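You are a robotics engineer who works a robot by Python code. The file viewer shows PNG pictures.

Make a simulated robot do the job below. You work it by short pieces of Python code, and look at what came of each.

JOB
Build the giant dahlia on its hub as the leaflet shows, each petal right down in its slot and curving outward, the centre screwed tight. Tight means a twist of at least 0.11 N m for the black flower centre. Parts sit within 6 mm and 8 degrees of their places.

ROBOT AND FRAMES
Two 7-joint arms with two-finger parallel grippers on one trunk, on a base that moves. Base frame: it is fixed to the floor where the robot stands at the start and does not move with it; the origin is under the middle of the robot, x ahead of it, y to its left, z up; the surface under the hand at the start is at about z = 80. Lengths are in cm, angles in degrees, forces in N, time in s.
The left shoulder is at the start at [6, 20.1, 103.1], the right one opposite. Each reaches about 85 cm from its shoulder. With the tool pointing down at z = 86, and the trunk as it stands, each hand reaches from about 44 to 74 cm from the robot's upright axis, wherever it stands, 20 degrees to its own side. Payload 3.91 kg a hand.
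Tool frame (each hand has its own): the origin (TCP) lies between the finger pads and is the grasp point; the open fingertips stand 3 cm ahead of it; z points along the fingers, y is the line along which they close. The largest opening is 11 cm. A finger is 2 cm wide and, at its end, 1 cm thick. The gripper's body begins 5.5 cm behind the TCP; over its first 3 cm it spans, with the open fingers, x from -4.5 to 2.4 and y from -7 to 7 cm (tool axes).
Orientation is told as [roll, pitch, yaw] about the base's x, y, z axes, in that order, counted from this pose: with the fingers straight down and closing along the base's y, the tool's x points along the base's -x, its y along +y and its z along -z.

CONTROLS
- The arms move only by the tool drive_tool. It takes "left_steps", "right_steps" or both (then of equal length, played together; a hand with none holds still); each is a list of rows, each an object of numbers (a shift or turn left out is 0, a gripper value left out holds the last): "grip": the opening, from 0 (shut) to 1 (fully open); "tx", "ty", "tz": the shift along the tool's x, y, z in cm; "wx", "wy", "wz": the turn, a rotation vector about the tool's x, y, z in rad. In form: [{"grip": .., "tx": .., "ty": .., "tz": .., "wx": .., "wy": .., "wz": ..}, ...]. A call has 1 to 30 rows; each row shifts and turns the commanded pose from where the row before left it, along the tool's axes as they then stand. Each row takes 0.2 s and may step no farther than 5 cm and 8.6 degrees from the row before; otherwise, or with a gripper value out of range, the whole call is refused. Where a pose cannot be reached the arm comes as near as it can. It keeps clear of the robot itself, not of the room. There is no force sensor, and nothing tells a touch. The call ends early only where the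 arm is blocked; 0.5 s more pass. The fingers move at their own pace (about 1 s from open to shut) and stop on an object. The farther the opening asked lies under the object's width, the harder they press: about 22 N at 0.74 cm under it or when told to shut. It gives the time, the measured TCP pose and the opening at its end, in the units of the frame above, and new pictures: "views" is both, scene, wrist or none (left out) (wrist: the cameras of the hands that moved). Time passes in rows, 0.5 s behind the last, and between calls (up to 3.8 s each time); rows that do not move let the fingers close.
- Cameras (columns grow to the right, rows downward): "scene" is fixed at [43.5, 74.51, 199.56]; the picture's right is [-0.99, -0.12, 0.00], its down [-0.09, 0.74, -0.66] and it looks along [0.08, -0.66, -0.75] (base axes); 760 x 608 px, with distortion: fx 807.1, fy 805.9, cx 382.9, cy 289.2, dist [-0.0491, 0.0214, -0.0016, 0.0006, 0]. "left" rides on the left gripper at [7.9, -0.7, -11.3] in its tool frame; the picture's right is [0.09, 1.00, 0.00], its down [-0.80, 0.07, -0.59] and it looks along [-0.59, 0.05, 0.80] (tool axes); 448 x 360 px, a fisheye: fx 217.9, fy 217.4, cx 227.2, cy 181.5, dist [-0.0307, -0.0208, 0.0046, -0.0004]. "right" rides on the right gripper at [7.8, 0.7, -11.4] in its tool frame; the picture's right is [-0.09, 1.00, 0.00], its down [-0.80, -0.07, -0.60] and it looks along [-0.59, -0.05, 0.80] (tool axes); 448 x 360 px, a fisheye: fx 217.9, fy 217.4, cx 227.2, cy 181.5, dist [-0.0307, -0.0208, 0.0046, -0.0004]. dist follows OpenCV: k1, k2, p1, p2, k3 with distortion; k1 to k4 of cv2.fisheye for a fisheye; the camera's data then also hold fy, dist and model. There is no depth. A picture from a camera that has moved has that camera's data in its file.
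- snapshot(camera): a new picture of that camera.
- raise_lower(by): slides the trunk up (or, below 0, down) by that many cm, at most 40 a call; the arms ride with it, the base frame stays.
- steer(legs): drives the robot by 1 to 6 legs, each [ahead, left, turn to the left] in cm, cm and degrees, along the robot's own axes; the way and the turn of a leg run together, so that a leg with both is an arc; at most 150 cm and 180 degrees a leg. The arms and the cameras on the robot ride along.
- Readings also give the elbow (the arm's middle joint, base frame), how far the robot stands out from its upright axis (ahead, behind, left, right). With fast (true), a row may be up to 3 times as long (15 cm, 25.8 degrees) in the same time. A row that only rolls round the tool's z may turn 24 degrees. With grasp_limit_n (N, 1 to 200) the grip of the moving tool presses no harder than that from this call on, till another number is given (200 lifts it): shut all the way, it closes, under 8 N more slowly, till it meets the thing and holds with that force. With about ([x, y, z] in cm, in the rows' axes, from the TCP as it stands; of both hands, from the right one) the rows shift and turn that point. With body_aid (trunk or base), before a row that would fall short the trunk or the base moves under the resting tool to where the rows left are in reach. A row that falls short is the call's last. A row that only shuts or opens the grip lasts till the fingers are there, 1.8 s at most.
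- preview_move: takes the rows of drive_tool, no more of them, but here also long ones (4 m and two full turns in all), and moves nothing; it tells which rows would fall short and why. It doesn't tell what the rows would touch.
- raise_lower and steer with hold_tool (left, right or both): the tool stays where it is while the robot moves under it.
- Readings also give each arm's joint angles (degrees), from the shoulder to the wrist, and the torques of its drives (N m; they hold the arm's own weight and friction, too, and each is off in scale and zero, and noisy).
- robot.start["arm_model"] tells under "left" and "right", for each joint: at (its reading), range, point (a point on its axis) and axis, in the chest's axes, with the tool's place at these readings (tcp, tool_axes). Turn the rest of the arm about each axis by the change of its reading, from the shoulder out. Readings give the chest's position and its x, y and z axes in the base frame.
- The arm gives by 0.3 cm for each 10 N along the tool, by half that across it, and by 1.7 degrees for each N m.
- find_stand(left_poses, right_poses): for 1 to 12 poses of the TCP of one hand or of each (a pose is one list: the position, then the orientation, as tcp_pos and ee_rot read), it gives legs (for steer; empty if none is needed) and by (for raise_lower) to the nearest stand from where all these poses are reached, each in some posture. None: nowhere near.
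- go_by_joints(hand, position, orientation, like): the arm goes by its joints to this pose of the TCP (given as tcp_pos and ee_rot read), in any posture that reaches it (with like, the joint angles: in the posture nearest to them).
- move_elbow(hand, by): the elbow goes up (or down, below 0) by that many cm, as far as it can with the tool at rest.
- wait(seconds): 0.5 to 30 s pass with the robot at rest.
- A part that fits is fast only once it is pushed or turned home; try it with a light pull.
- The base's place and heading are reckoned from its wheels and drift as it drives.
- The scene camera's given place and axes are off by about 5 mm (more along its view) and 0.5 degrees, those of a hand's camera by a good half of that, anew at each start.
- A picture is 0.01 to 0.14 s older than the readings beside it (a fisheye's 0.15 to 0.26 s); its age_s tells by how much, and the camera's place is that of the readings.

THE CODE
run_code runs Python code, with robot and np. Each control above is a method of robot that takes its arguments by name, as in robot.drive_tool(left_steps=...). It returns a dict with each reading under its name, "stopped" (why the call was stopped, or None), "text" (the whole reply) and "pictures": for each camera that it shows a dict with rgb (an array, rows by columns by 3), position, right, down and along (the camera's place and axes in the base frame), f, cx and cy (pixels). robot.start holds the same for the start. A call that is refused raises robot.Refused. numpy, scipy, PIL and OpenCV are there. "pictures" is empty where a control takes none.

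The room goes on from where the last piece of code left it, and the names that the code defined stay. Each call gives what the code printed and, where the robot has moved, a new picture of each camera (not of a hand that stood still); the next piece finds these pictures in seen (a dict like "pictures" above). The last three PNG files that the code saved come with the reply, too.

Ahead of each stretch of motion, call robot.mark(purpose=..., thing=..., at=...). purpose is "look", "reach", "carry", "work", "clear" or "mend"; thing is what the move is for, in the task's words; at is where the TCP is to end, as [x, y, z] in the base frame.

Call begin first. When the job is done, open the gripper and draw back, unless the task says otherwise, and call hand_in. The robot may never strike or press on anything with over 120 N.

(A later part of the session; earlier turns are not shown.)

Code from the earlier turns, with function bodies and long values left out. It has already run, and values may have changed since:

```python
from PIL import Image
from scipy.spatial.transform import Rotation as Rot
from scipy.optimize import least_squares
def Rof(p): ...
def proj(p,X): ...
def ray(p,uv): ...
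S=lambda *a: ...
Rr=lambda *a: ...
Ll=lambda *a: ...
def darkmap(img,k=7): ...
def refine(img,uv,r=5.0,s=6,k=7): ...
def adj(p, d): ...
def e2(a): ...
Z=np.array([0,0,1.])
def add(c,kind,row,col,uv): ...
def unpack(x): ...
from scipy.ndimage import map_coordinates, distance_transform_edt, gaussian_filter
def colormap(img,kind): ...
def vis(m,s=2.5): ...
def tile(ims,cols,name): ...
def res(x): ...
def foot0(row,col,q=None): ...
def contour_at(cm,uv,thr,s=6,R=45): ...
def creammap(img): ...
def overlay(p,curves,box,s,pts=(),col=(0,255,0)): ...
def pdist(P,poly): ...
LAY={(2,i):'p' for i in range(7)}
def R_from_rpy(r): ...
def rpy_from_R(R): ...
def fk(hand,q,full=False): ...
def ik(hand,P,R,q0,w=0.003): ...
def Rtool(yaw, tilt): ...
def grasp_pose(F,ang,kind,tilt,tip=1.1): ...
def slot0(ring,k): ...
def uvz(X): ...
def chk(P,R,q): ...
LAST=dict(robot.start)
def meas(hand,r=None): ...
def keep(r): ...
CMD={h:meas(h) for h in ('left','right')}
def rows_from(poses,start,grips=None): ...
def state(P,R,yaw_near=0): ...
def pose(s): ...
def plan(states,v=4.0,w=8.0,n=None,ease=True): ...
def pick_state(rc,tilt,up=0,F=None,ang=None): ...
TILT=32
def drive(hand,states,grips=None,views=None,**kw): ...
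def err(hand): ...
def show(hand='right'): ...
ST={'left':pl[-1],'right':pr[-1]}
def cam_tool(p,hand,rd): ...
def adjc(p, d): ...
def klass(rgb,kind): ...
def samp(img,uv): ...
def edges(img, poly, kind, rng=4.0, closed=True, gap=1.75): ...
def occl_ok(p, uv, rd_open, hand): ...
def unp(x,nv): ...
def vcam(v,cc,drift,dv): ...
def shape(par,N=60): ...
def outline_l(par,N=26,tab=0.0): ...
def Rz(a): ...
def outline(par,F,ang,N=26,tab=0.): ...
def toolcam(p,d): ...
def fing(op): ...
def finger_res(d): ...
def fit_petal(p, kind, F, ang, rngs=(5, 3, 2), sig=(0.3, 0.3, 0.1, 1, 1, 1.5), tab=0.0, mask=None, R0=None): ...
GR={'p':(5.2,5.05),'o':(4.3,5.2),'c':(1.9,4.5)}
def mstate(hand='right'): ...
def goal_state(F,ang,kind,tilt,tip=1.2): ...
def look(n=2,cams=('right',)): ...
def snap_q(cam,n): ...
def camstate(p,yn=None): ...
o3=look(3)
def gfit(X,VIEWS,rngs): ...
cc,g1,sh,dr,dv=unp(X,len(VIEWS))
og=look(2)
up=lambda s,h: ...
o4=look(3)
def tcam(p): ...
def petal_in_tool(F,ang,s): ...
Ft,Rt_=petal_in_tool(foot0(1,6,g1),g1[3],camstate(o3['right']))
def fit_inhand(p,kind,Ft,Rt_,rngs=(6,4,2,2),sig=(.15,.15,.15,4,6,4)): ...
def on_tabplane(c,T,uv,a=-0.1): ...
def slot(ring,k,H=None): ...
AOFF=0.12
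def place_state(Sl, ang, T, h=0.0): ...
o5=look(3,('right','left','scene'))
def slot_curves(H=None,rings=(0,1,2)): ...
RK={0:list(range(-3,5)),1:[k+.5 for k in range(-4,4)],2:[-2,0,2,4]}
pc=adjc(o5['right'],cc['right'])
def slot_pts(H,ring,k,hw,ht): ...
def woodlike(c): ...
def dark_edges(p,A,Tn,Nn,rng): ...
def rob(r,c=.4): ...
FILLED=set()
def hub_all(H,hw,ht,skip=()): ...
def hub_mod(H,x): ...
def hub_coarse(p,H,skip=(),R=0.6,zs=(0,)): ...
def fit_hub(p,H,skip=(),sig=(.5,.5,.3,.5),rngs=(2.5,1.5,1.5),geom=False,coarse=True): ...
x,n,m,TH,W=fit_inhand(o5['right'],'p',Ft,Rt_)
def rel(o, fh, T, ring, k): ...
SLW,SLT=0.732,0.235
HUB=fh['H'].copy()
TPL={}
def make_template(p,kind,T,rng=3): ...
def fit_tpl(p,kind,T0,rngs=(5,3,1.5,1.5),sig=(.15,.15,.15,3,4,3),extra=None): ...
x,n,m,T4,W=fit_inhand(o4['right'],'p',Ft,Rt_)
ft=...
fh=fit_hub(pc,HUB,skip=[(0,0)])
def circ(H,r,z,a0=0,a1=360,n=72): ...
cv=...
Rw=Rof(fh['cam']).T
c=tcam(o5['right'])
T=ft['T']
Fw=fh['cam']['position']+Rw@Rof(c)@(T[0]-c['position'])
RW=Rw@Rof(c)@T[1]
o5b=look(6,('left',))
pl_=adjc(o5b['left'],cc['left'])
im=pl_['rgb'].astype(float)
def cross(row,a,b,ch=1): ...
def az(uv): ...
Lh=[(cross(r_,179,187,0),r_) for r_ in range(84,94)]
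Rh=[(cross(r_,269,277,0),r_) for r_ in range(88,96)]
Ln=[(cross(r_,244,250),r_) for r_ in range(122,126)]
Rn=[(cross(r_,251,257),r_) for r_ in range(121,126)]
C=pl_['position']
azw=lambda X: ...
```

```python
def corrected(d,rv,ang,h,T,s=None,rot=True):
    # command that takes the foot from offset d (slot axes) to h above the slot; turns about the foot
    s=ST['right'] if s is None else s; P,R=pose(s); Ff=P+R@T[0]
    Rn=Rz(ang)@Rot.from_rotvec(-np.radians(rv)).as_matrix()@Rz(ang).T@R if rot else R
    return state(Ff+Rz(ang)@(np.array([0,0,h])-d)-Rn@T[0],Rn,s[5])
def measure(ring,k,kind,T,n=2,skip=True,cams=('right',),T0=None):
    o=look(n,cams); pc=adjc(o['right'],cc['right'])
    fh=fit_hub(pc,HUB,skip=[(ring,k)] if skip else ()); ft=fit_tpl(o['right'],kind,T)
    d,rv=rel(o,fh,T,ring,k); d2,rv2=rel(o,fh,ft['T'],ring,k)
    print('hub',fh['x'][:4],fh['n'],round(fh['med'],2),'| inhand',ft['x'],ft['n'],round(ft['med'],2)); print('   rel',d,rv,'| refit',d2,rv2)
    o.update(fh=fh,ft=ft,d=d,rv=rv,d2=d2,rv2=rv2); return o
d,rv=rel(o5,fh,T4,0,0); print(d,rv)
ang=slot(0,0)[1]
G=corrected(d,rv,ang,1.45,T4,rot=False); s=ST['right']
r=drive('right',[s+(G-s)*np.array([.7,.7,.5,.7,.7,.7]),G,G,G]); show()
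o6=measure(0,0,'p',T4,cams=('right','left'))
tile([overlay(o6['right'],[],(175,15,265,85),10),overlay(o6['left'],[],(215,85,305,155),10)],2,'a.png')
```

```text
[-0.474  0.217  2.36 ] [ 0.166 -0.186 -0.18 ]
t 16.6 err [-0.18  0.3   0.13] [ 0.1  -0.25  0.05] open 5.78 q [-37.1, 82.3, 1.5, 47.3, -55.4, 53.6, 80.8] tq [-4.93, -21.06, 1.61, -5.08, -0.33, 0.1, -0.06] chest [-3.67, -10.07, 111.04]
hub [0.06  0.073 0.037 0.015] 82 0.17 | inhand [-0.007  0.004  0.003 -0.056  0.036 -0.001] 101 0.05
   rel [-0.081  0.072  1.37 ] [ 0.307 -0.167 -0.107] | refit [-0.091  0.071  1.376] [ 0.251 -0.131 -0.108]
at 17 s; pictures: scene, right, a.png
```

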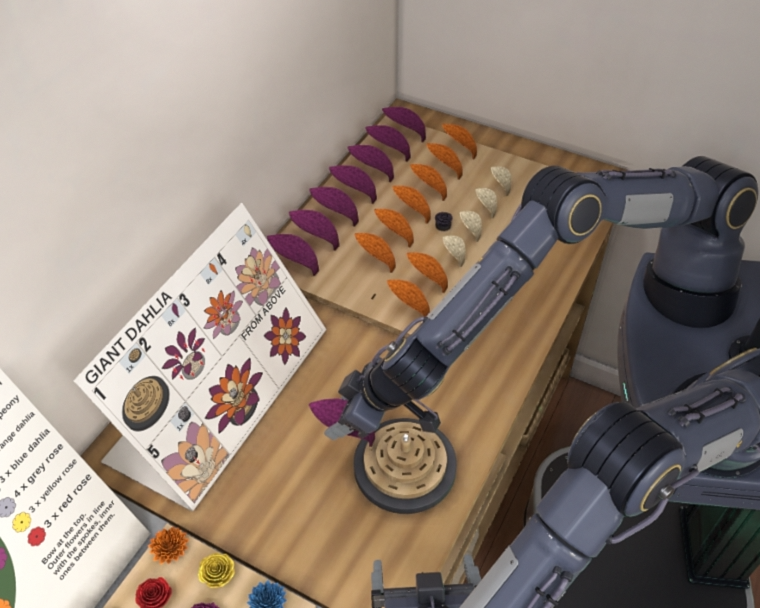

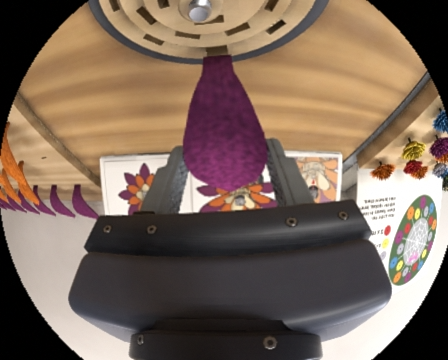

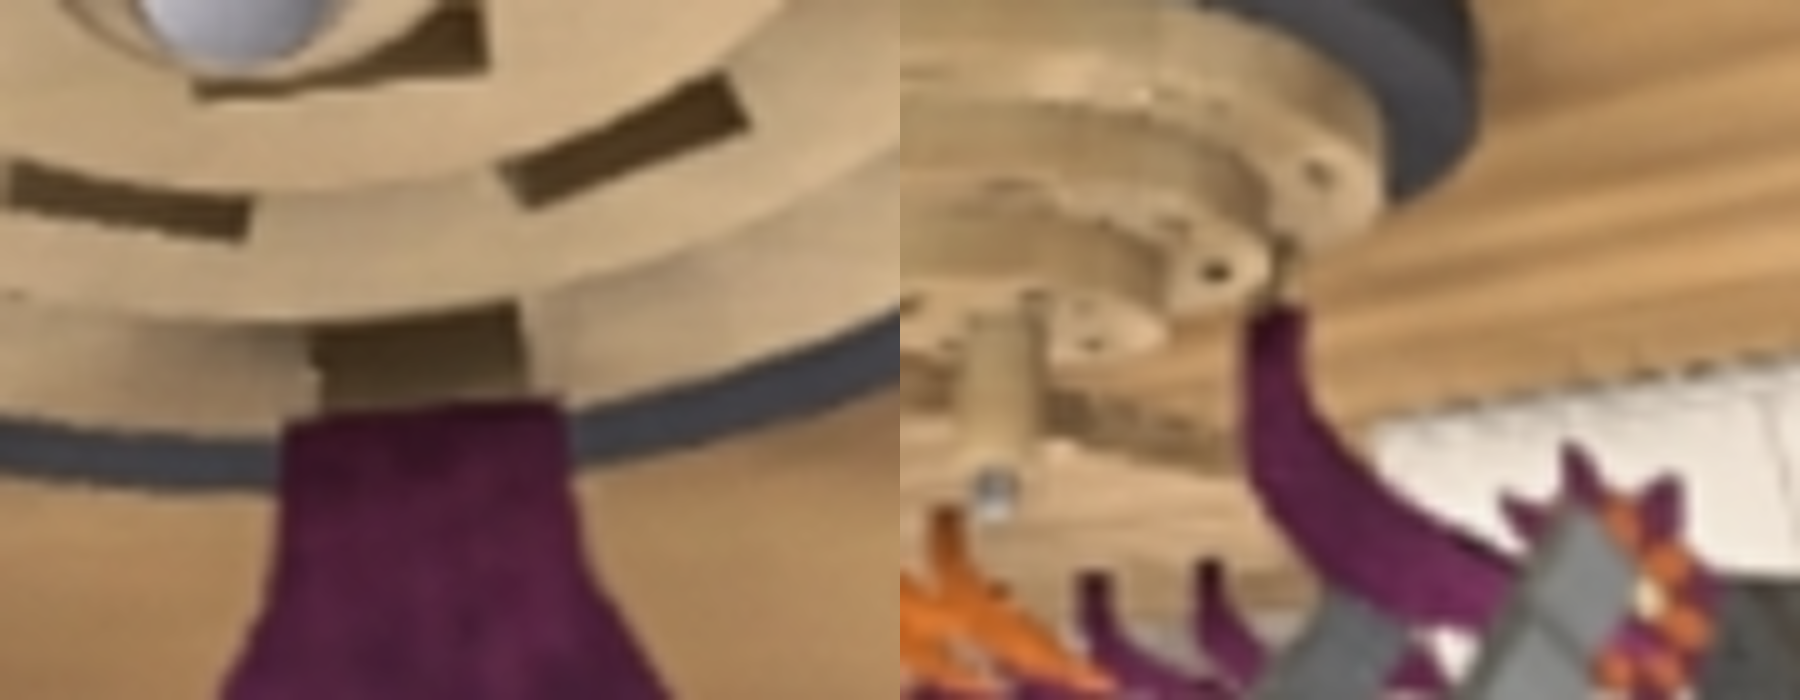

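```python
G1=corrected(o6['d'],o6['rv'],ang,1.33,T4,rot=False); G=up(G1,-0.65)
r=drive('right',[G1,up(G1,-.3),G,G]); show()
o7=measure(0,0,'p',T4,cams=('right','left'))
tile([overlay(o7['right'],[],(175,15,265,85),10),overlay(o7['left'],[],(215,85,305,155),10)],2,'a.png')
```

```text
t 17.5 err [-0.28  0.17  0.16] [ 0.24 -0.39  0.06] open 5.78 q [-36.9, 82.7, 1.1, 47.7, -55.6, 52.7, 81.6] tq [-5.58, -21.62, 0.95, -4.21, -0.47, 0.21, -0.07] chest [-3.65, -10.06, 111.04]
hub [-0.015 -0.036 -0.158 -0.086] 84 0.18 | inhand [ 0.001  0.002 -0.013 -0.119 -0.083 -0.035] 99 0.07
   rel [ 0.04  -0.068  0.741] [ 0.416 -0.215 -0.175] | refit [ 0.049 -0.074  0.72 ] [ 0.296 -0.297 -0.21 ]
at 18 s; pictures: scene, right, a.png
```

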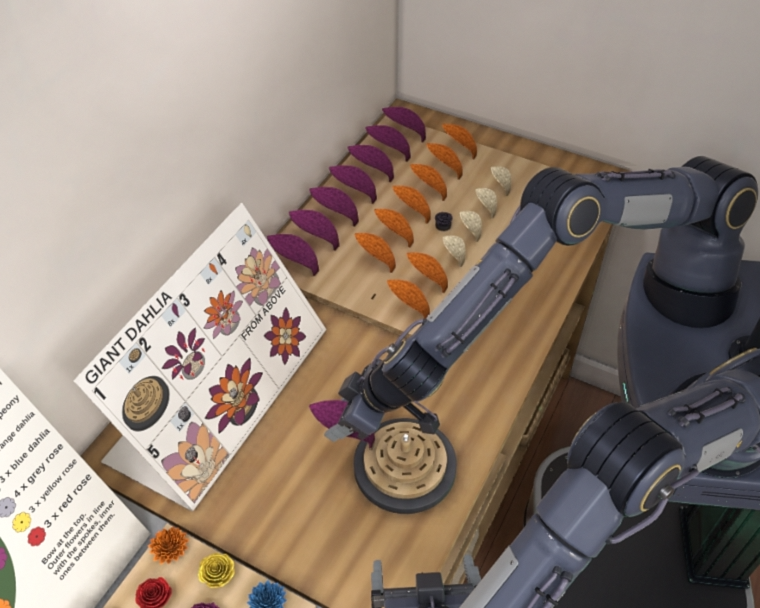

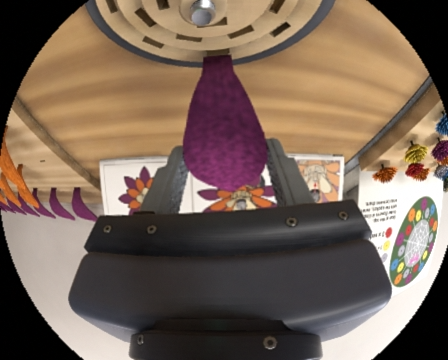

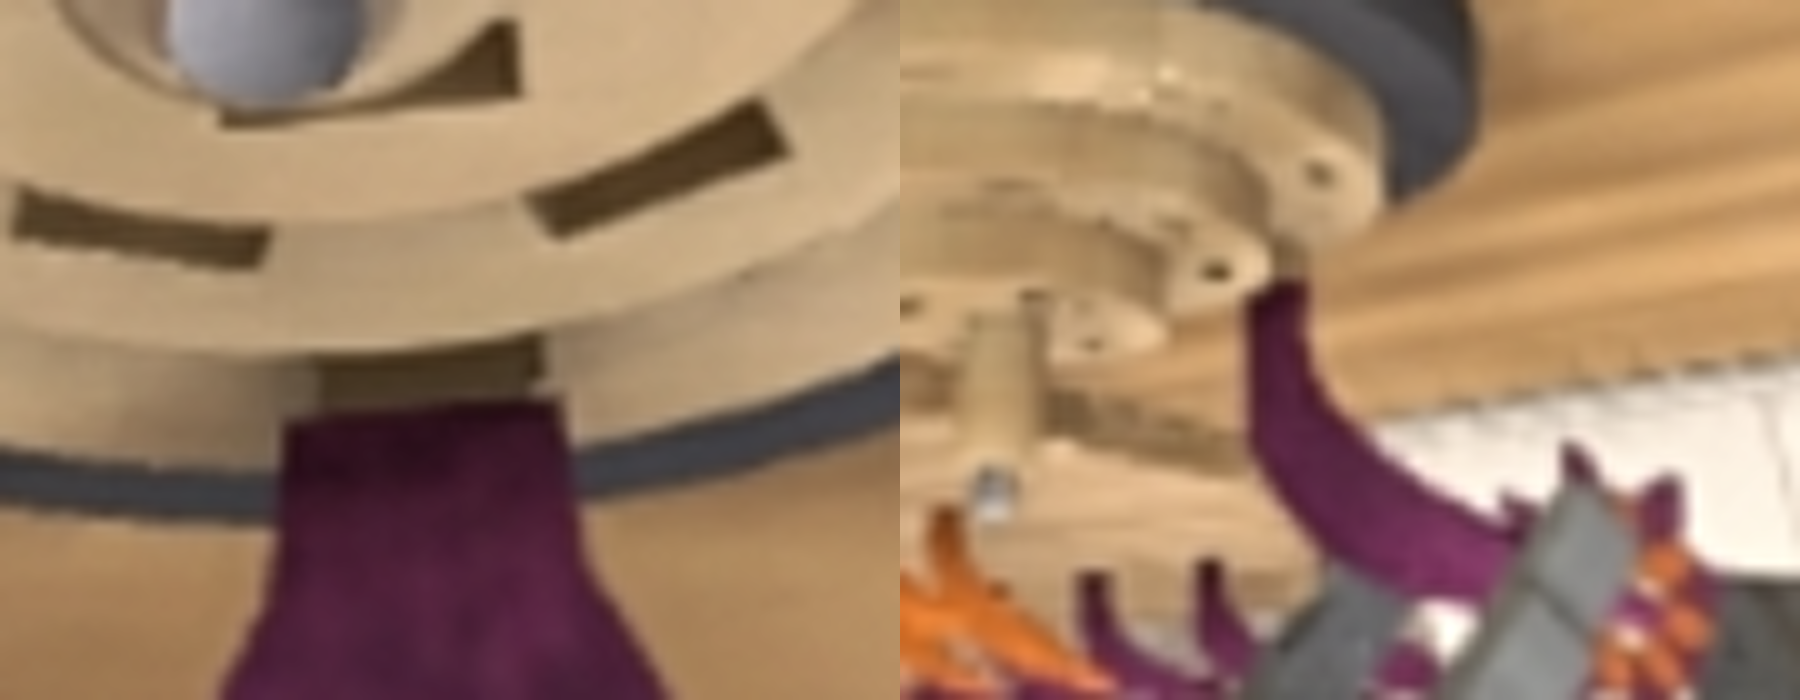

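```python
robot.mark(purpose='work',thing='purple petal',at=[float(v) for v in up(ST['right'],-0.8)[:3]])
G=corrected(o7['d']*[.5,.5,1],o7['rv'],ang,-0.12,T4,rot=False); s=ST['right']
r=drive('right',[(s+G)/2,G,G]); show()
o8=measure(0,0,'p',T4,cams=('right','left'))
tile([overlay(o8['right'],[],(175,15,265,85),10),overlay(o8['left'],[],(215,85,305,155),10)],2,'a.png')
```

```text
t 18.5 err [-0.13  0.26  0.21] [ 0.04 -0.13 -0.2 ] open 5.78 q [-36.7, 83.7, 0.9, 46.9, -55.4, 52.8, 81.5] tq [-4.39, -20.0, 1.34, -3.31, -0.12, 0.54, -0.15] chest [-3.65, -10.06, 111.04]
hub [ 0.066  0.066  0.046 -0.129] 87 0.26 | inhand [ 0.014  0.001 -0.024 -0.067 -0.237  0.01 ] 96 0.08
   rel [ 0.051 -0.073 -0.03 ] [ 0.492 -0.036 -0.301] | refit [ 0.086 -0.078 -0.076] [ 0.425 -0.273 -0.293]
at 18 s; pictures: scene, right, a.png
```

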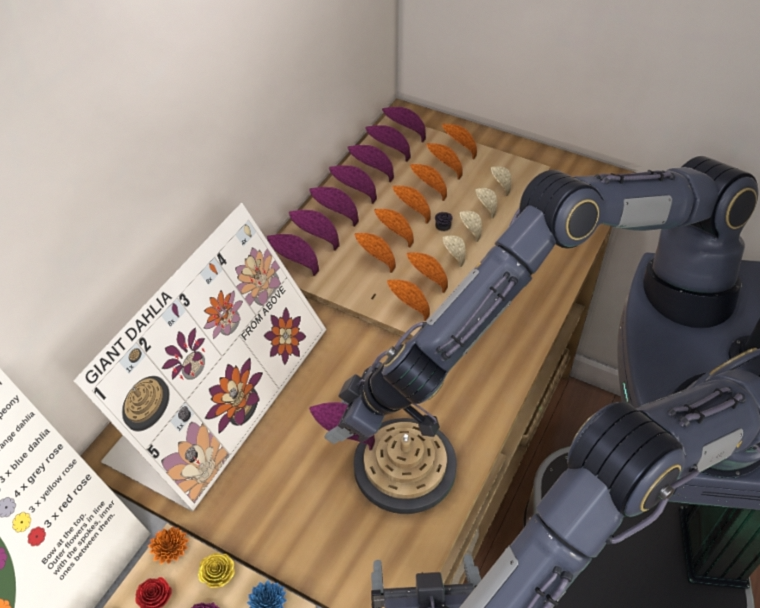

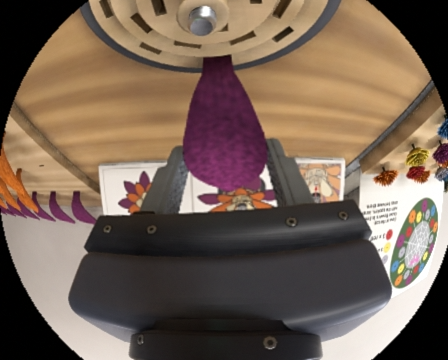

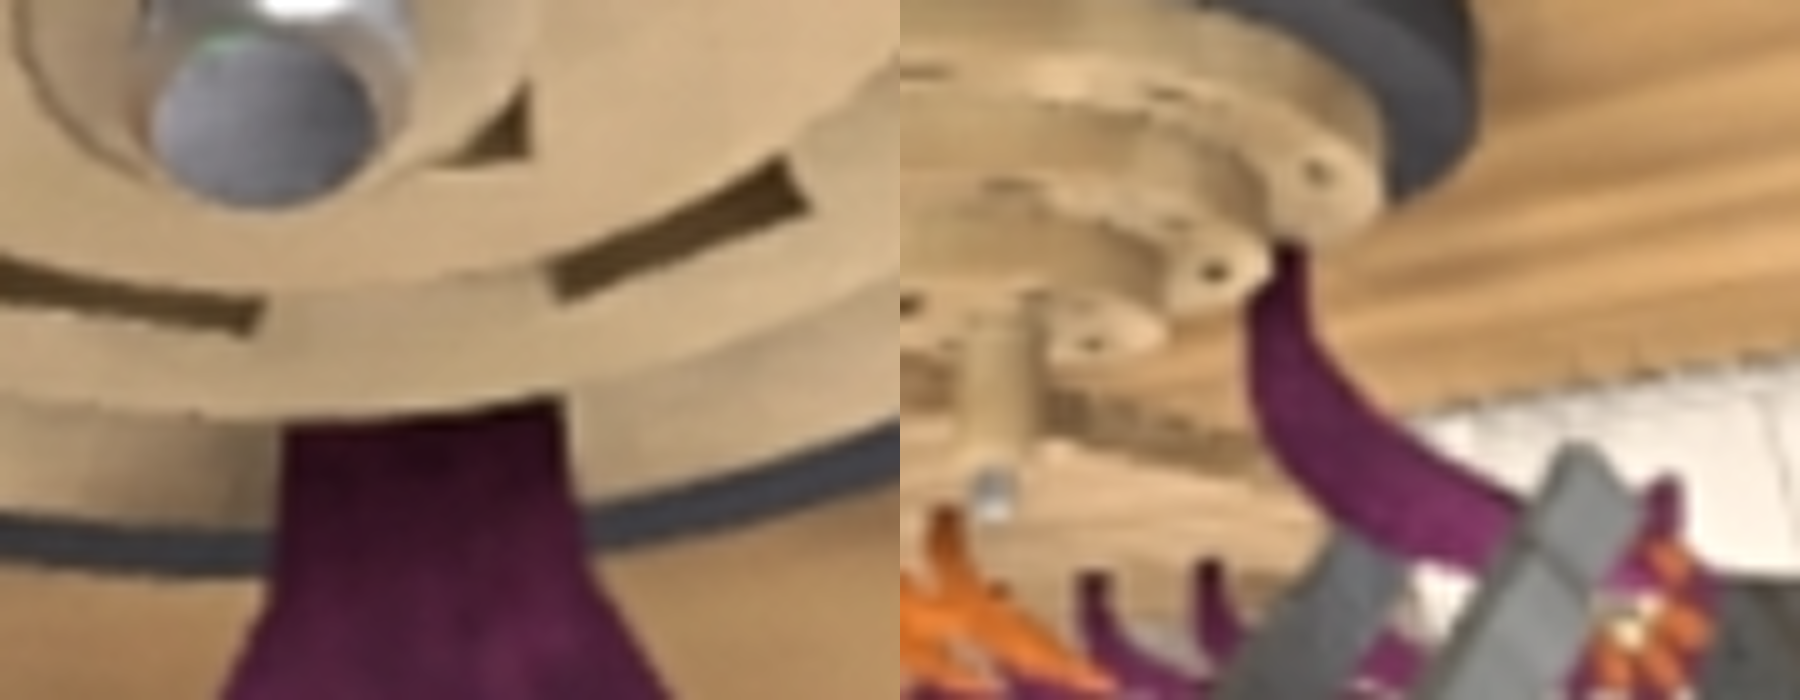

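```python
S0=ST['right'].copy()
r=drive('right',[up(S0,-.25)]*2); show()
o9=measure(0,0,'p',T4,cams=('right','left'))
r=drive('right',[up(S0,.0),up(S0,.3),up(S0,.3)]); show()
o10=measure(0,0,'p',T4,cams=('right','left'))
tile([overlay(oo[c],[],b,10) for oo in(o9,o10) for c,b in(('right',(175,15,265,85)),('left',(215,85,305,155)))],2,'a.png')
```

```text
t 18.9 err [-0.03  0.32  0.47] [ 0.29 -0.19 -0.04] open 5.78 q [-36.7, 83.8, 0.9, 46.9, -55.5, 52.5, 81.6] tq [-4.36, -17.36, 0.97, -2.54, 0.07, 0.82, -0.18] chest [-3.66, -10.06, 111.05]
hub [ 0.084 -0.121 -0.161 -0.195] 84 0.22 | inhand [ 0.019  0.002 -0.036 -0.006 -0.621  0.066] 96 0.11
   rel [ 0.035 -0.067 -0.031] [ 0.265 -0.032 -0.362] | refit [ 0.109 -0.072 -0.124] [ 0.257 -0.653 -0.298]
t 19.7 err [-0.08  0.34  0.02] [ 0.01  0.08 -0.05] open 5.78 q [-36.7, 83.7, 1.0, 46.7, -55.2, 52.9, 81.2] tq [-4.82, -21.97, 0.92, -4.46, -0.56, 0.43, -0.18] chest [-3.66, -10.06, 111.03]
hub [-0.24  -0.066  0.149 -0.059] 85 0.22 | inhand [ 0.017  0.004 -0.025 -0.043  0.298 -0.04 ] 96 0.12
   rel [ 0.096 -0.073 -0.099] [ 0.158  0.164 -0.429] | refit [ 0.087 -0.07  -0.097] [ 0.116  0.462 -0.468]
at 20 s; pictures: scene, a.png
```

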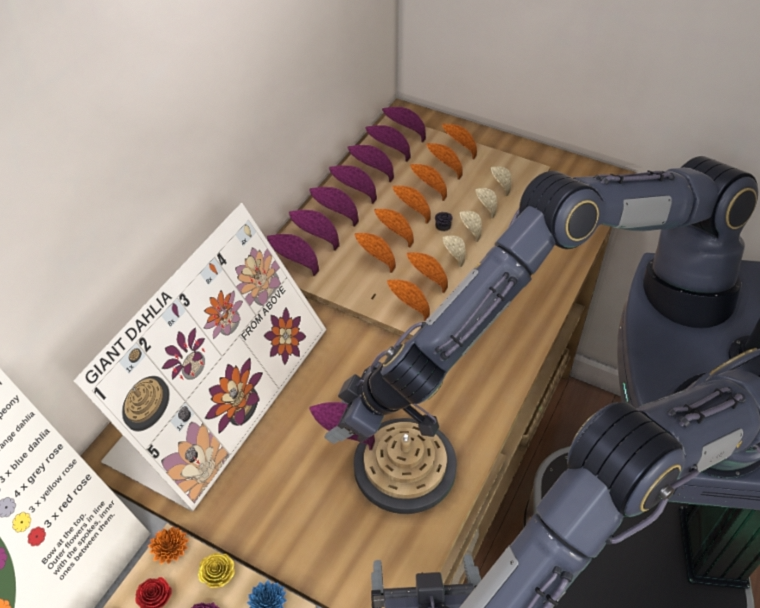

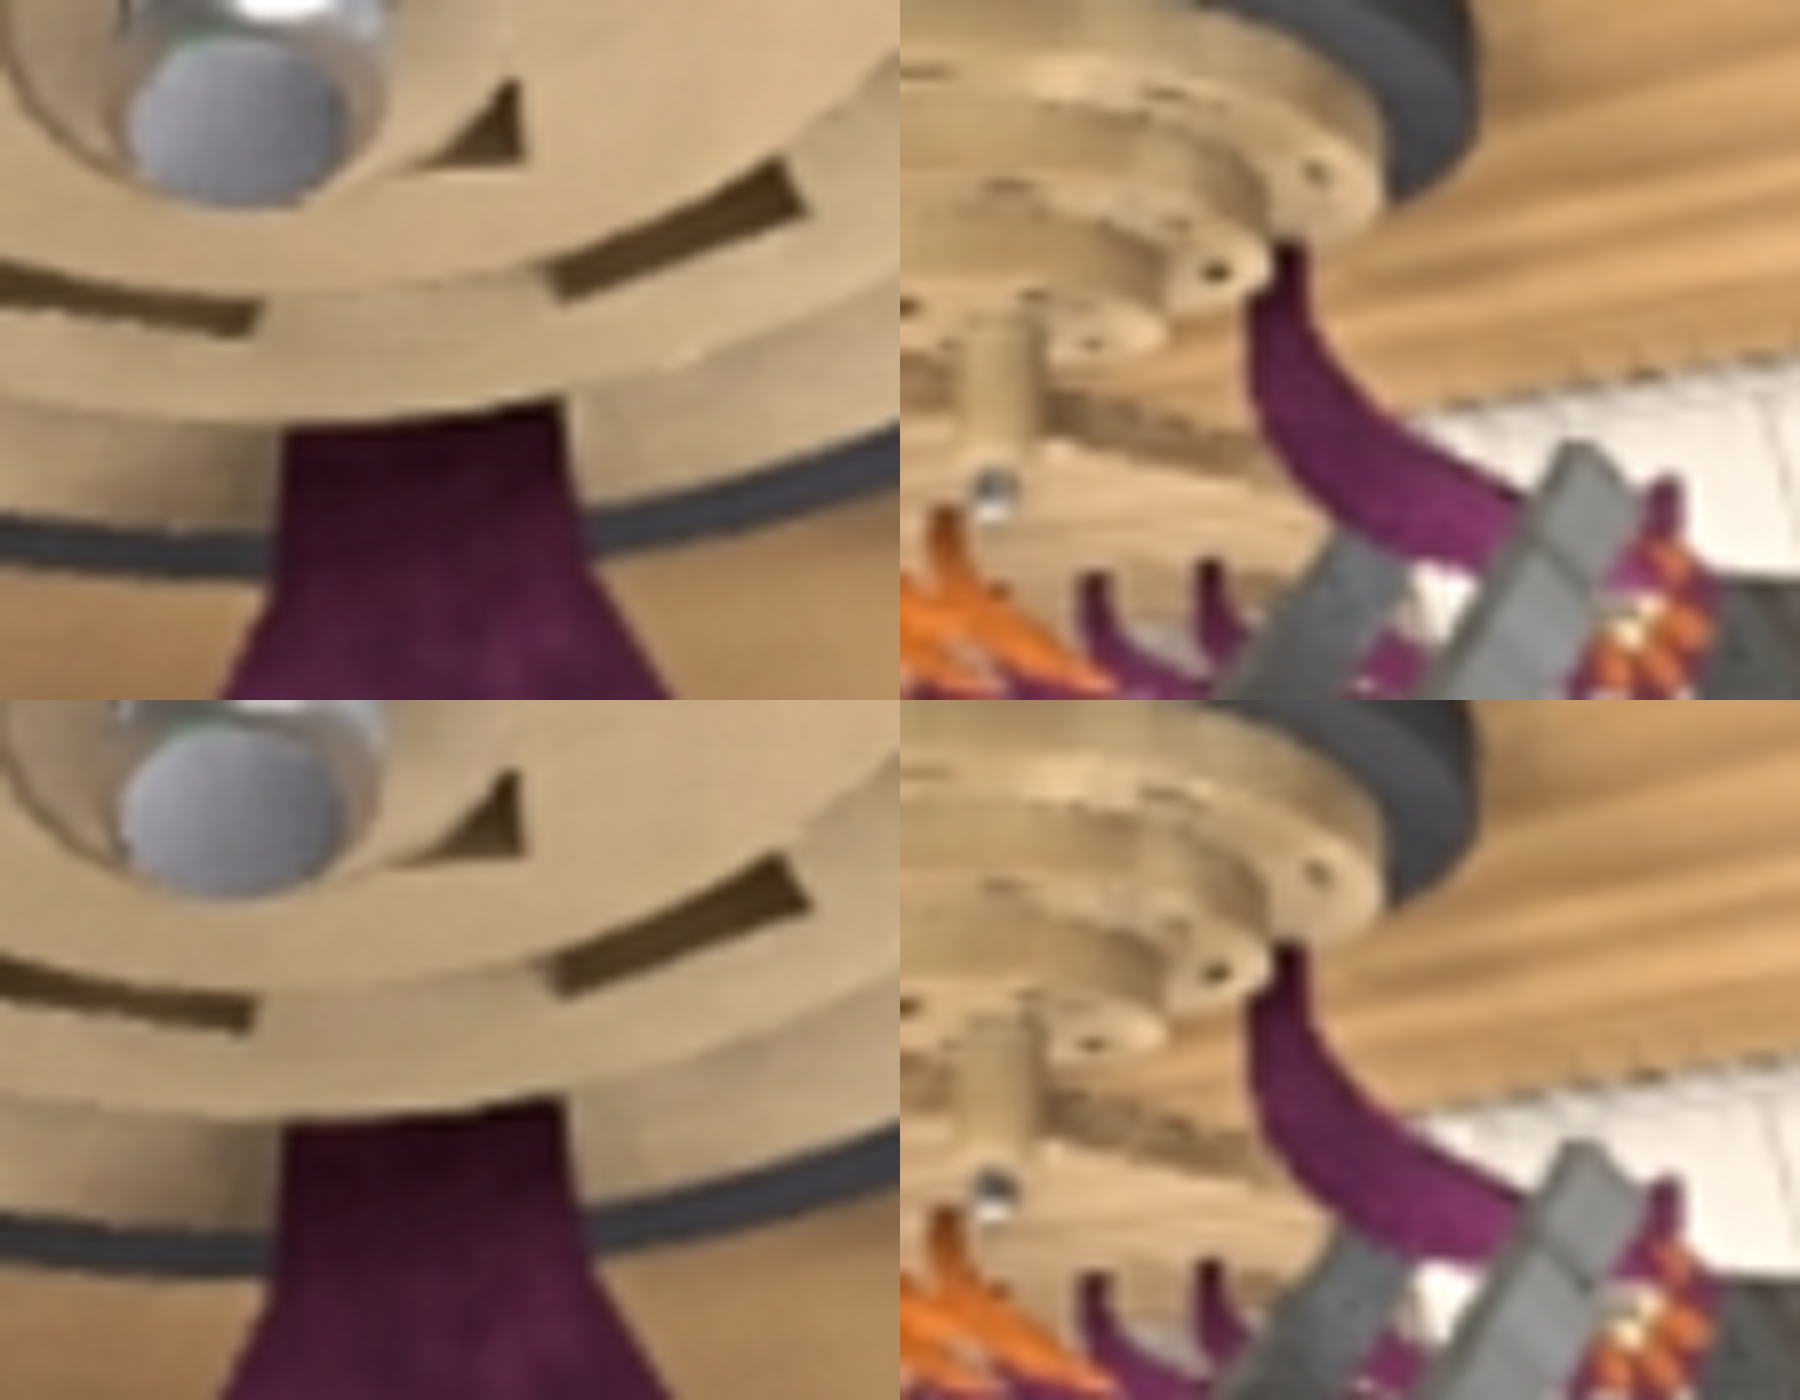

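```python
r=drive('right',[up(S0,.52)]*2); show()
o11=measure(0,0,'p',T4,cams=('right','left'))
tile([overlay(oo[c],[],b,10) for oo in(o11,) for c,b in(('right',(175,15,265,85)),('left',(215,85,305,155)))],2,'a.png')
```

```text
t 20.1 err [-0.19  0.32  0.07] [ 0.15 -0.06 -0.05] open 5.78 q [-36.8, 83.2, 1.0, 47.3, -55.2, 52.8, 81.4] tq [-4.32, -22.67, 0.33, -4.94, -0.81, 0.7, -0.26] chest [-3.67, -10.04, 111.03]
hub [-0.13  -0.05   0.293 -0.041] 84 0.22 | inhand [ 0.008  0.002 -0.026 -0.09  -0.818 -0.134] 98 0.13
   rel [-0.019 -0.087  0.087] [ 0.224  0.164 -0.387] | refit [ 0.061 -0.08  -0.013] [ 0.13  -0.653 -0.522]
at 20 s; pictures: scene, a.png
```

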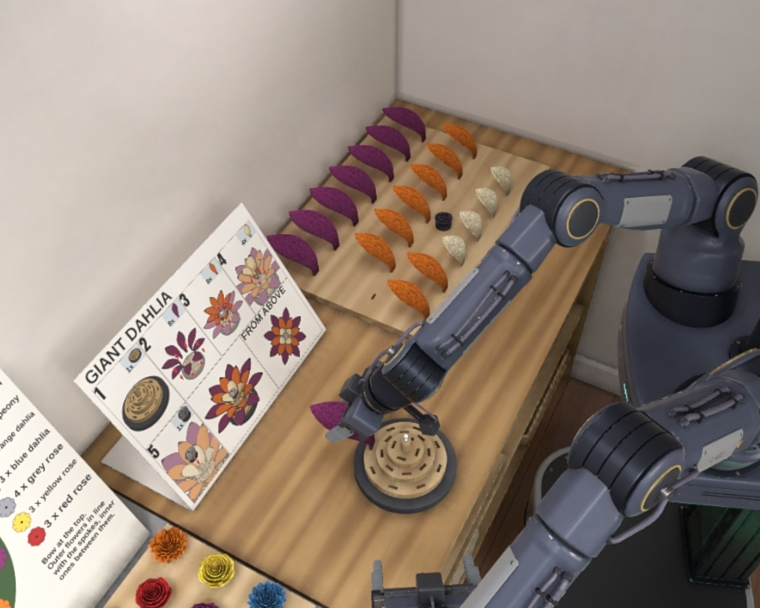

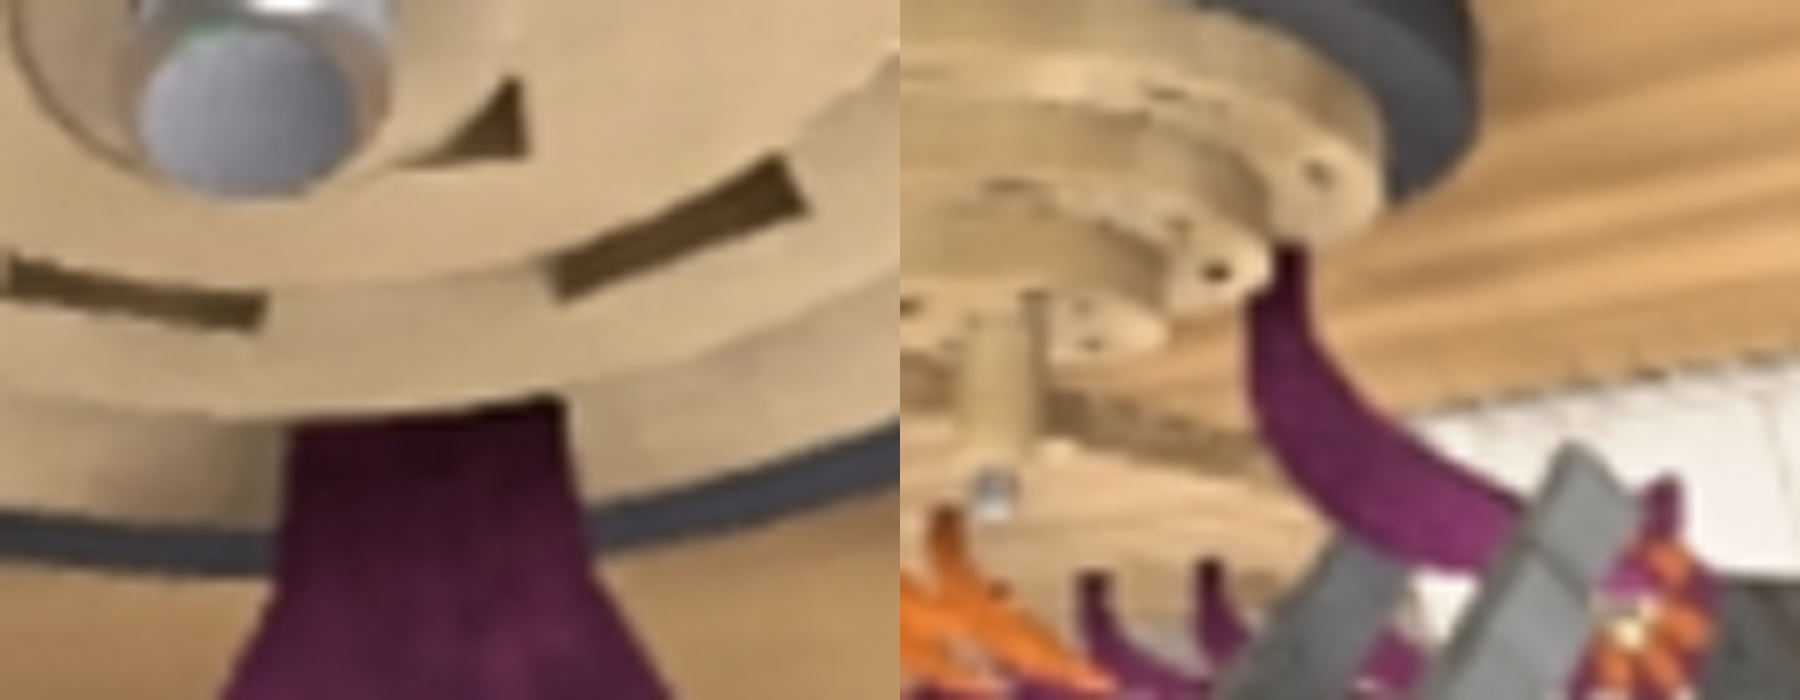

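```python
from scipy.spatial import cKDTree
nT=e2(g1[3]); tT=e2(g1[3]+90)
def toW(s): P,R=pose(s); return np.r_[P-20.5*R[:,2],s[3:]]
def fromW(w): R=R_from_rpy(w[3:6]); return np.r_[w[:3]+20.5*R[:,2],w[3:]]
def resample(D,v=4.5,w=8.2,a0=(.3,.6,.85),a1=(.25,.5,.8)):
    D=np.array(D); Rs=Rot.from_euler('xyz',D[:,3:],degrees=True)
    c=np.maximum(np.linalg.norm(np.diff(D[:,:3],axis=0),axis=1)/v,np.degrees((Rs[:-1].inv()*Rs[1:]).magnitude())/w)+1e-9
    C=np.r_[0,np.cumsum(c)]; m=max(int(np.ceil(C[-1]-sum(a0)-sum(a1))),0)
    wt=np.r_[a0,np.ones(m),a1[::-1]]; u=np.cumsum(wt)/wt.sum()*C[-1]
    return [np.array([np.interp(x,C,D[:,j]) for j in range(6)]) for x in u]
def sstep(x): x=np.clip(x,0,1); return x*x*(3-2*x)
def transit(s0,s1,zW,free0,free1,via=None,turn=(0,1),**kw):
    # rise straight by free0, arc over at wrist height zW, sink straight over the last free1
    a,b=toW(s0),toW(s1); zW=max(zW,a[2]+free0+.5,b[2]+free1+.5)
    D=[a+np.r_[0,0,h,0,0,0] for h in np.linspace(0,free0,20,endpoint=False)]
    ctrl=[a[:2]]+([] if via is None else [np.array(x) for x in via])+[b[:2]]
    def bez(t):
        p=np.array(ctrl)
        while len(p)>1: p=p[:-1]*(1-t)+p[1:]*t
        return p[0]
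    ts=np.linspace(0,1,400); Lh=np.sum(np.linalg.norm(np.diff([bez(t) for t in ts],axis=0),axis=1))
    e=min(.3,6/max(Lh,1))
    for t in (1-np.cos(np.pi*ts))/2:
        qa=np.sqrt(1-(1-min(t/e,1))**2); qb=np.sqrt(1-(1-min((1-t)/e,1))**2)
        z=zW-(zW-a[2]-free0)*(1-qa)-(zW-b[2]-free1)*(1-qb)
        f=np.clip((t-turn[0])/(turn[1]-turn[0]),0,1)
        if turn!=(0,1): f=.5*f+.5*sstep(f)
        D.append(np.r_[bez(t),z,a[3:]+(b[3:]-a[3:])*f])
    D+=[b+np.r_[0,0,h,0,0,0] for h in np.linspace(free1,0,20)]
    return resample([fromW(d) for d in D],**kw)
def surf(kind):
    a,w,h,_=shape(sh[kind],36); return np.array([[a[i],y*(w[i]+.1),h[i]] for i in range(36) for y in np.linspace(-1,1,13)])
SURF={k:surf(k) for k in 'poc'}
TAKEN={(1,6)}; KIND=['p','o','c']
def boxpts(x,y,z,d=.4):
    g=np.stack(np.meshgrid(*[np.linspace(a,b,max(int((b-a)/d)+1,2)) for a,b in(x,y,z)]),-1).reshape(-1,3)
    return g[(np.abs(g-[x[0],y[0],z[0]]).min(1)<1e-6)|(np.abs(g-[x[1],y[1],z[1]]).min(1)<1e-6)]
BODY=np.r_[boxpts((-4.5,2.4),(-7.5,7.5),(-12,-5.5),1),boxpts((6,10),(-1.8,3.2),(-14,-10),1)]
def handpts(op): 
    f=np.r_[boxpts((-1,1),(op/2,op/2+1),(0,3),.3),boxpts((-1,1),(op/2,op/2+1.7),(-5.5,0),.6)]
    return np.r_[f,f*[1,-1,1],BODY]
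NUT0=np.array([46.0,-48.2,81.53])
def world(exclude=()):
    o={}
    for rc,k in LAY.items():
        if rc not in TAKEN and rc not in exclude: o['tray%s'%(rc,)]=foot0(*rc,g1)+SURF[k]@Rz(g1[3]).T
    for rk in FILLED:
        if ('h',)+rk in exclude: continue
        Sl,a=slot(*rk); o['hub%s'%(rk,)]=Sl-e2(a)*.1+SURF[KIND[rk[0]]]@Rz(a).T
    o['post']=np.concatenate([circ(HUB,.75,z,n=12) for z in np.arange(86,88.6,.4)]+[circ(HUB,.33,z,n=8) for z in(89,89.6)])
    o['leaflet']=np.array([nT*(68.7+15.4*f)+tT*v+Z*(80+25.3*f) for f in np.linspace(0,1,40) for v in np.arange(5.8,48,.7)])
    P,R=meas('left'); o['left']=P+handpts(11)@R.T
    o['wall']=np.array([nT*89.6+tT*v+Z*z for z in np.arange(85,120,1) for v in np.arange(-65,5,1)])
    return o
def clearance(states,op,held=None,exclude=(),sub=3):
    o=world(exclude); names=np.concatenate([[k]*len(v) for k,v in o.items()]); tr=cKDTree(np.concatenate(list(o.values()))); out={}
    S=np.array(states); S=np.concatenate([np.linspace(a,b,sub,endpoint=False) for a,b in zip(S,S[1:])]+[S[-1:]])
    parts={'hand':handpts(op)}
    if held is not None: parts['petal']=held[1][0]+np.r_[SURF[held[0]],[[0,y,z] for y in(-.7,0,.7) for z in(-1.25,-.6,0)]]@held[1][1].T
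    for nm,Q in parts.items():
        for i,s in enumerate(S):
            P,R=pose(s); d,j=tr.query(P+Q@R.T,distance_upper_bound=4)
            for n_ in set(names[j[np.isfinite(d)]]):
                m=d[np.isfinite(d)][names[j[np.isfinite(d)]]==n_].min(); key=nm+'-'+str(n_)
                if m<out.get(key,(9,))[0]: out[key]=(round(float(m),1),round(i/sub,1))
    return dict(sorted(out.items(),key=lambda kv:kv[1][0])[:5])
def preview(states):
    r=robot.preview_move(right_steps=rows_from([pose(s) for s in states[:30]],CMD['right'])); return r['text']
for ks in ([1,2,3,4,5],[-1,-2,-3]):
    print(ks,preview([up(place_state(*slot(0,k/2),T4),2) for k in np.sign(ks[0])*np.arange(0,2*abs(ks[-1])+1)]))
print('far',preview([up(S0,8)]+[up(goal_state(foot0(2,c,g1),g1[3],'p',TILT),h) for c,h in((4,8),(6,8),(6,0),(3,8),(0,8),(0,0))]))
```

```text
[1, 2, 3, 4, 5] every row is in reach
[-1, -2, -3] every row is in reach
far every row is in reach
at 20 s; pictures: scene
```

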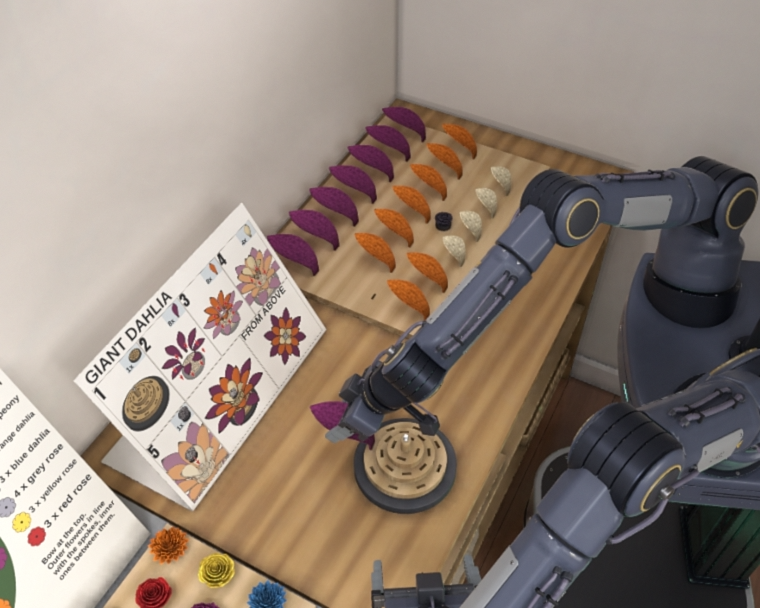

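```python
FILLED.add((0,0))
ERR=np.array([-.1,.28,.15,0,0,0])
OPEN={'p':7.0,'o':5.6,'c':5.4}
TILTS={'p':32,'o':15,'c':10}
def xy(u,v): return (nT*u+tT*v)[:2]
def pick_goal(rc): return goal_state(foot0(*rc,g1),g1[3],LAY[rc],TILTS[LAY[rc]])
def path_to_pick(rc,hover=2.8,s0=None):
    G=up(pick_goal(rc),hover)-ERR; s0=ST['right'] if s0 is None else s0
    via=[xy(56,-5)] if rc in((2,6),(2,5)) else None
    return transit(s0,G,113,2.5,0.3,via=via,turn=(0,.85))
pts=path_to_pick((2,6),s0=S0); print(len(pts),clearance(pts,7.0),preview(pts))
print(np.array(pts)[:,:3].T)
```

```text
15 {'hand-hub(0, 0)': (0.2, 0.0), 'hand-tray(2, 5)': (1.1, 14.0), 'hand-tray(2, 6)': (1.2, 14.0), 'hand-leaflet': (2.6, 11.7)} every row is in reach
[[ 58.627  58.657  58.89   59.302  59.853  60.565  61.472  62.627  64.101  65.997  68.451  71.598  73.981  74.667  74.719]
 [  5.163   4.717   1.713  -2.351  -6.476 -10.577 -14.64  -18.639 -22.53  -26.233 -29.588 -32.286 -33.494 -33.748 -33.766]
 [ 90.702  93.091  94.86   95.608  95.644  95.64   95.636  95.632  95.627  95.622  95.618  95.55   93.723  91.792  90.754]]
at 20 s; pictures: scene
```

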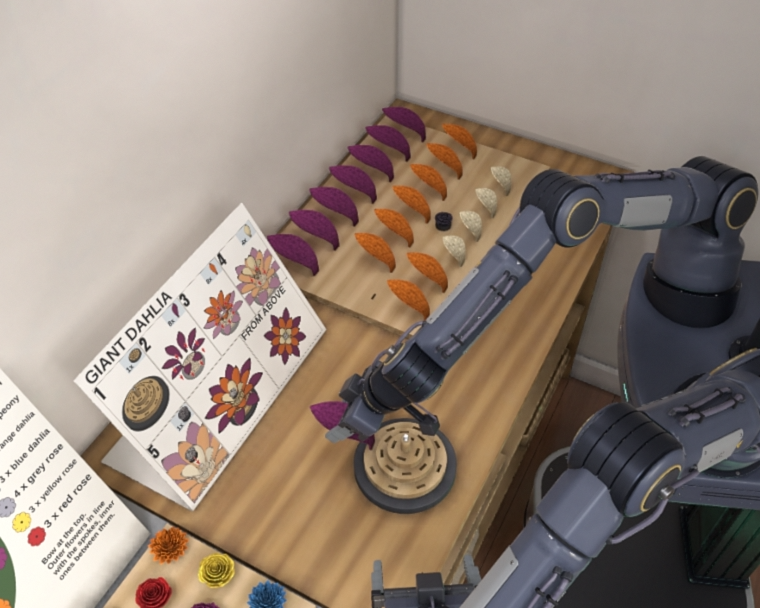

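```python
def fl(a): return [float(v) for v in a]
r=drive('right',[up(S0,-.15),up(S0,-.15),up(S0,.1)])
robot.mark(purpose='clear',thing='purple petal',at=fl(up(S0,3)[:3]))
r=drive('right',[ST['right']],[OPEN['p']/11]); show()
oA=measure(0,0,'p',T4)
robot.mark(purpose='reach',thing='purple petal',at=fl(pick_goal((2,6))[:3]))
pts=path_to_pick((2,6)); r=drive('right',pts+[pts[-1]]*2); show()
def fit_tray(p,rc,rngs=(6,3,2,2)):
    # common shift of the tray's petals near rc, from one hand picture
    items=[(q,k) for q,k in LAY.items() if q not in TAKEN and abs(q[1]-rc[1])<=1 and (q[0]==rc[0] or (q[0]==rc[0]-1 and q[1]==rc[1]))]
    x=np.zeros(3); base=[outline(sh[k],foot0(*q,g1),g1[3],40) for q,k in items]
    for rng in rngs:
        A=[];N=[];Q=[];Wt=[]
        for (q,k),b in zip(items,base):
            uv=proj(p,b+x); n,pt,ok=edges(p['rgb'],uv,k,rng); ok[[-2,-6]]=False
            A+=list(b[ok]);N+=list(n[ok]);Q+=list(pt[ok]);Wt+=[1. if q==rc else .5]*ok.sum()
        A,N,Q,Wt=map(np.array,(A,N,Q,Wt)); d=np.linalg.norm(A-p['position'],axis=1)
        f=least_squares(lambda x:np.r_[rob(((proj(p,A+x)-Q)*N).sum(1)+0.1*p['f']/d,.5)*Wt/.5,x/.3],x); x=f.x
    return x,len(A),float(np.median(np.abs(f.fun)))*.5,[b+x for b in base]
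def pick_measure(rc):
    o=look(2); pc=adjc(o['right'],cc['right']); x,n,m,cv=fit_tray(pc,rc)
    cs=camstate(o['right']); delta=pick_goal(rc)+np.r_[x,0,0,0]-cs
    print('tray shift',x,n,round(m,2),'delta',delta,'in tray axes',Rz(g1[3]).T@delta[:3]); o.update(delta=delta,cv=cv,pc=pc); return o
oB=pick_measure((2,6))
Image.fromarray(overlay(oB['pc'],oB['cv'],(60,0,340,220),4)).save('a.png')
```

```text
t 21.7 err [-0.22  0.17  0.04] [ 0.04 -0.13 -0.3 ] open 7.0 q [-36.8, 83.7, 0.6, 47.2, -55.3, 52.5, 81.7] tq [-5.32, -20.88, 1.48, -5.05, -0.4, 0.09, -0.08] chest [-3.67, -10.07, 111.04]
hub [ 0.042 -0.015  0.018 -0.032] 86 0.23 | inhand [ 0.265  0.19  -0.042 -0.433  2.233  0.252] 93 0.12
   rel [ 0.013 -0.19  -0.195] [ 0.152 -0.053 -0.445] | refit [ 0.086 -0.062 -0.03 ] [-0.273  2.181 -0.19 ]
t 25.4 err [-0.08  0.21  0.24] [ 0.08 -0.25  0.02] open 7.0 q [2.2, 76.2, 5.8, 34.0, -49.0, 45.0, 41.8] tq [-7.14, -22.22, 1.74, -4.6, -0.25, -0.4, 0.02] chest [-3.67, -10.31, 111.08]
tray shift [-0.019 -0.092  0.146] 162 0.18 delta [-0.007  0.113 -2.669 -0.231  0.143  0.187] in tray axes [-0.048  0.103 -2.669]
at 25 s; pictures: scene, right, a.png
```

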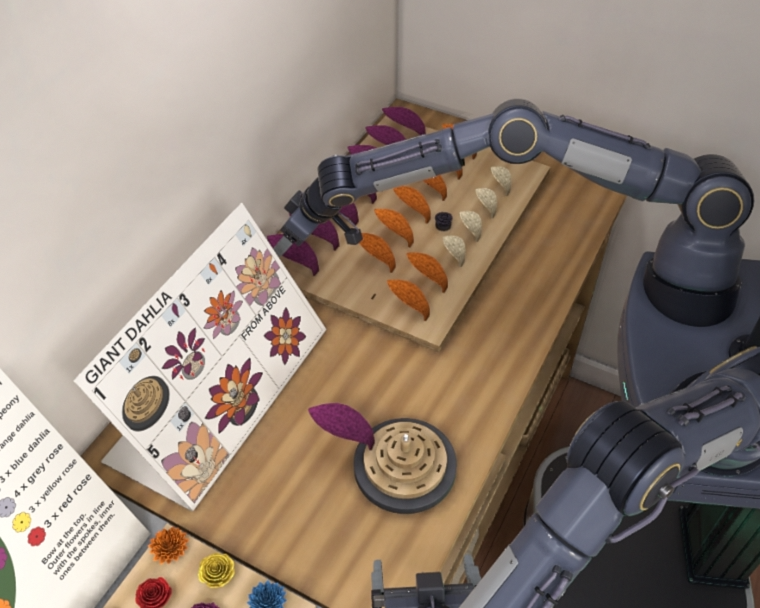

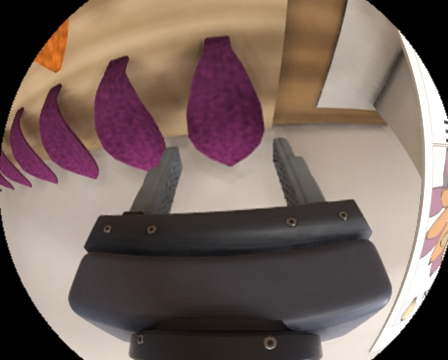

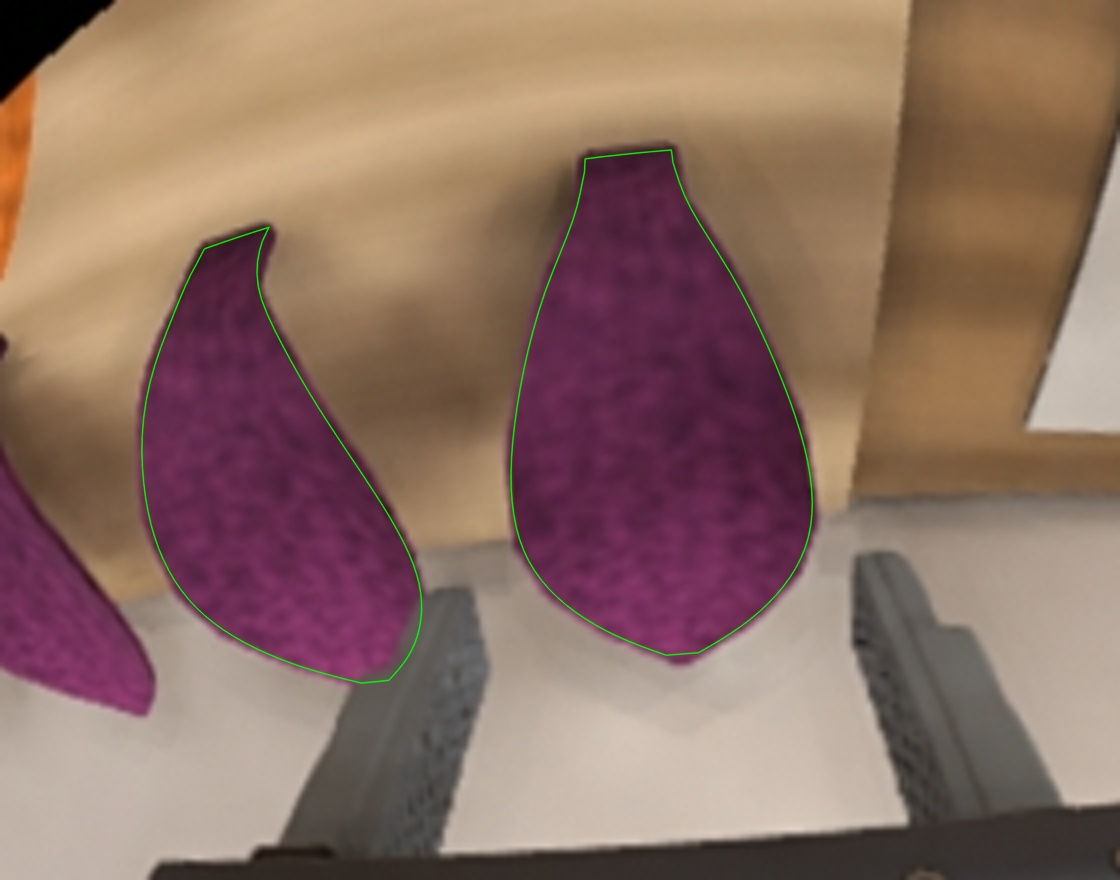

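```python
def grasp(o,rc):
    d=o['delta'].copy(); d[3:]=0; s=ST['right']; G=s+d
    drive('right',[s+d*[.8,.8,.35,0,0,0],s+d*[1,1,.75,0,0,0],G]); r=drive('right',[G],[0]); TAKEN.add(rc); show()
    return LAST['right_opening']
def path_to_slot(rc,ring,k,T,h=2.1,zW=None):
    G=place_state(*slot(ring,k),T,h)-ERR
    via=[xy(54,-8)] if rc in((2,6),(2,5)) else None
    zW=[114.8,117,118][ring] if zW is None else zW
    return transit(ST['right'],G,zW,[7,7,7][ring] if rc[0]>0 else 5,[3,3,3][ring],via=via,turn=(0.15 if rc[0]==2 else 0,1),a0=(.12,.3,.6,.85))
def carry(rc,ring,k,T,go=True,**kw):
    kind=LAY[rc]; pts=path_to_slot(rc,ring,k,T,**kw)
    cl=clearance(pts,LAST['right_opening'],(kind,T)); print(len(pts),cl)
    pv=preview(pts if len(pts)<=30 else pts[1::2]+[pts[-1]]); print(pv)
    if not go or 'every row' not in pv: return None
    robot.mark(purpose='carry',thing={'p':'purple','o':'orange','c':'cream'}[kind]+' petal',at=fl(up(pts[-1],-2.1)[:3]))
    r=drive('right',pts+[pts[-1]]*2); show(); return r
grasp(oB,(2,6))
og2=look(2); ft=fit_tpl(og2['right'],'p',T4); print(ft['x'],ft['n'],ft['med']); TC=ft['T']
carry((2,6),0,1,TC,go=False)
```

```text
t 28.0 err [-0.08  0.2   0.19] [-0.01  0.22 -0.14] open 5.79 q [2.6, 79.4, 5.1, 32.3, -49.0, 43.7, 42.3] tq [-6.81, -23.01, 1.43, -5.89, -0.46, -0.59, -0.12] chest [-3.67, -10.3, 111.08]
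[ 0.091  0.004  0.185 -1.114  0.674  0.625] 102 0.14551704543488078
18 {'hand-tray(2, 5)': (1.0, 0.0), 'petal-wall': (1.3, 1.3), 'hand-hub(0, 0)': (1.6, 17.0), 'petal-tray(2, 5)': (2.1, 0.0), 'petal-hub(0, 0)': (2.2, 17.0)}
every row is in reach
at 28 s; pictures: scene, right
```

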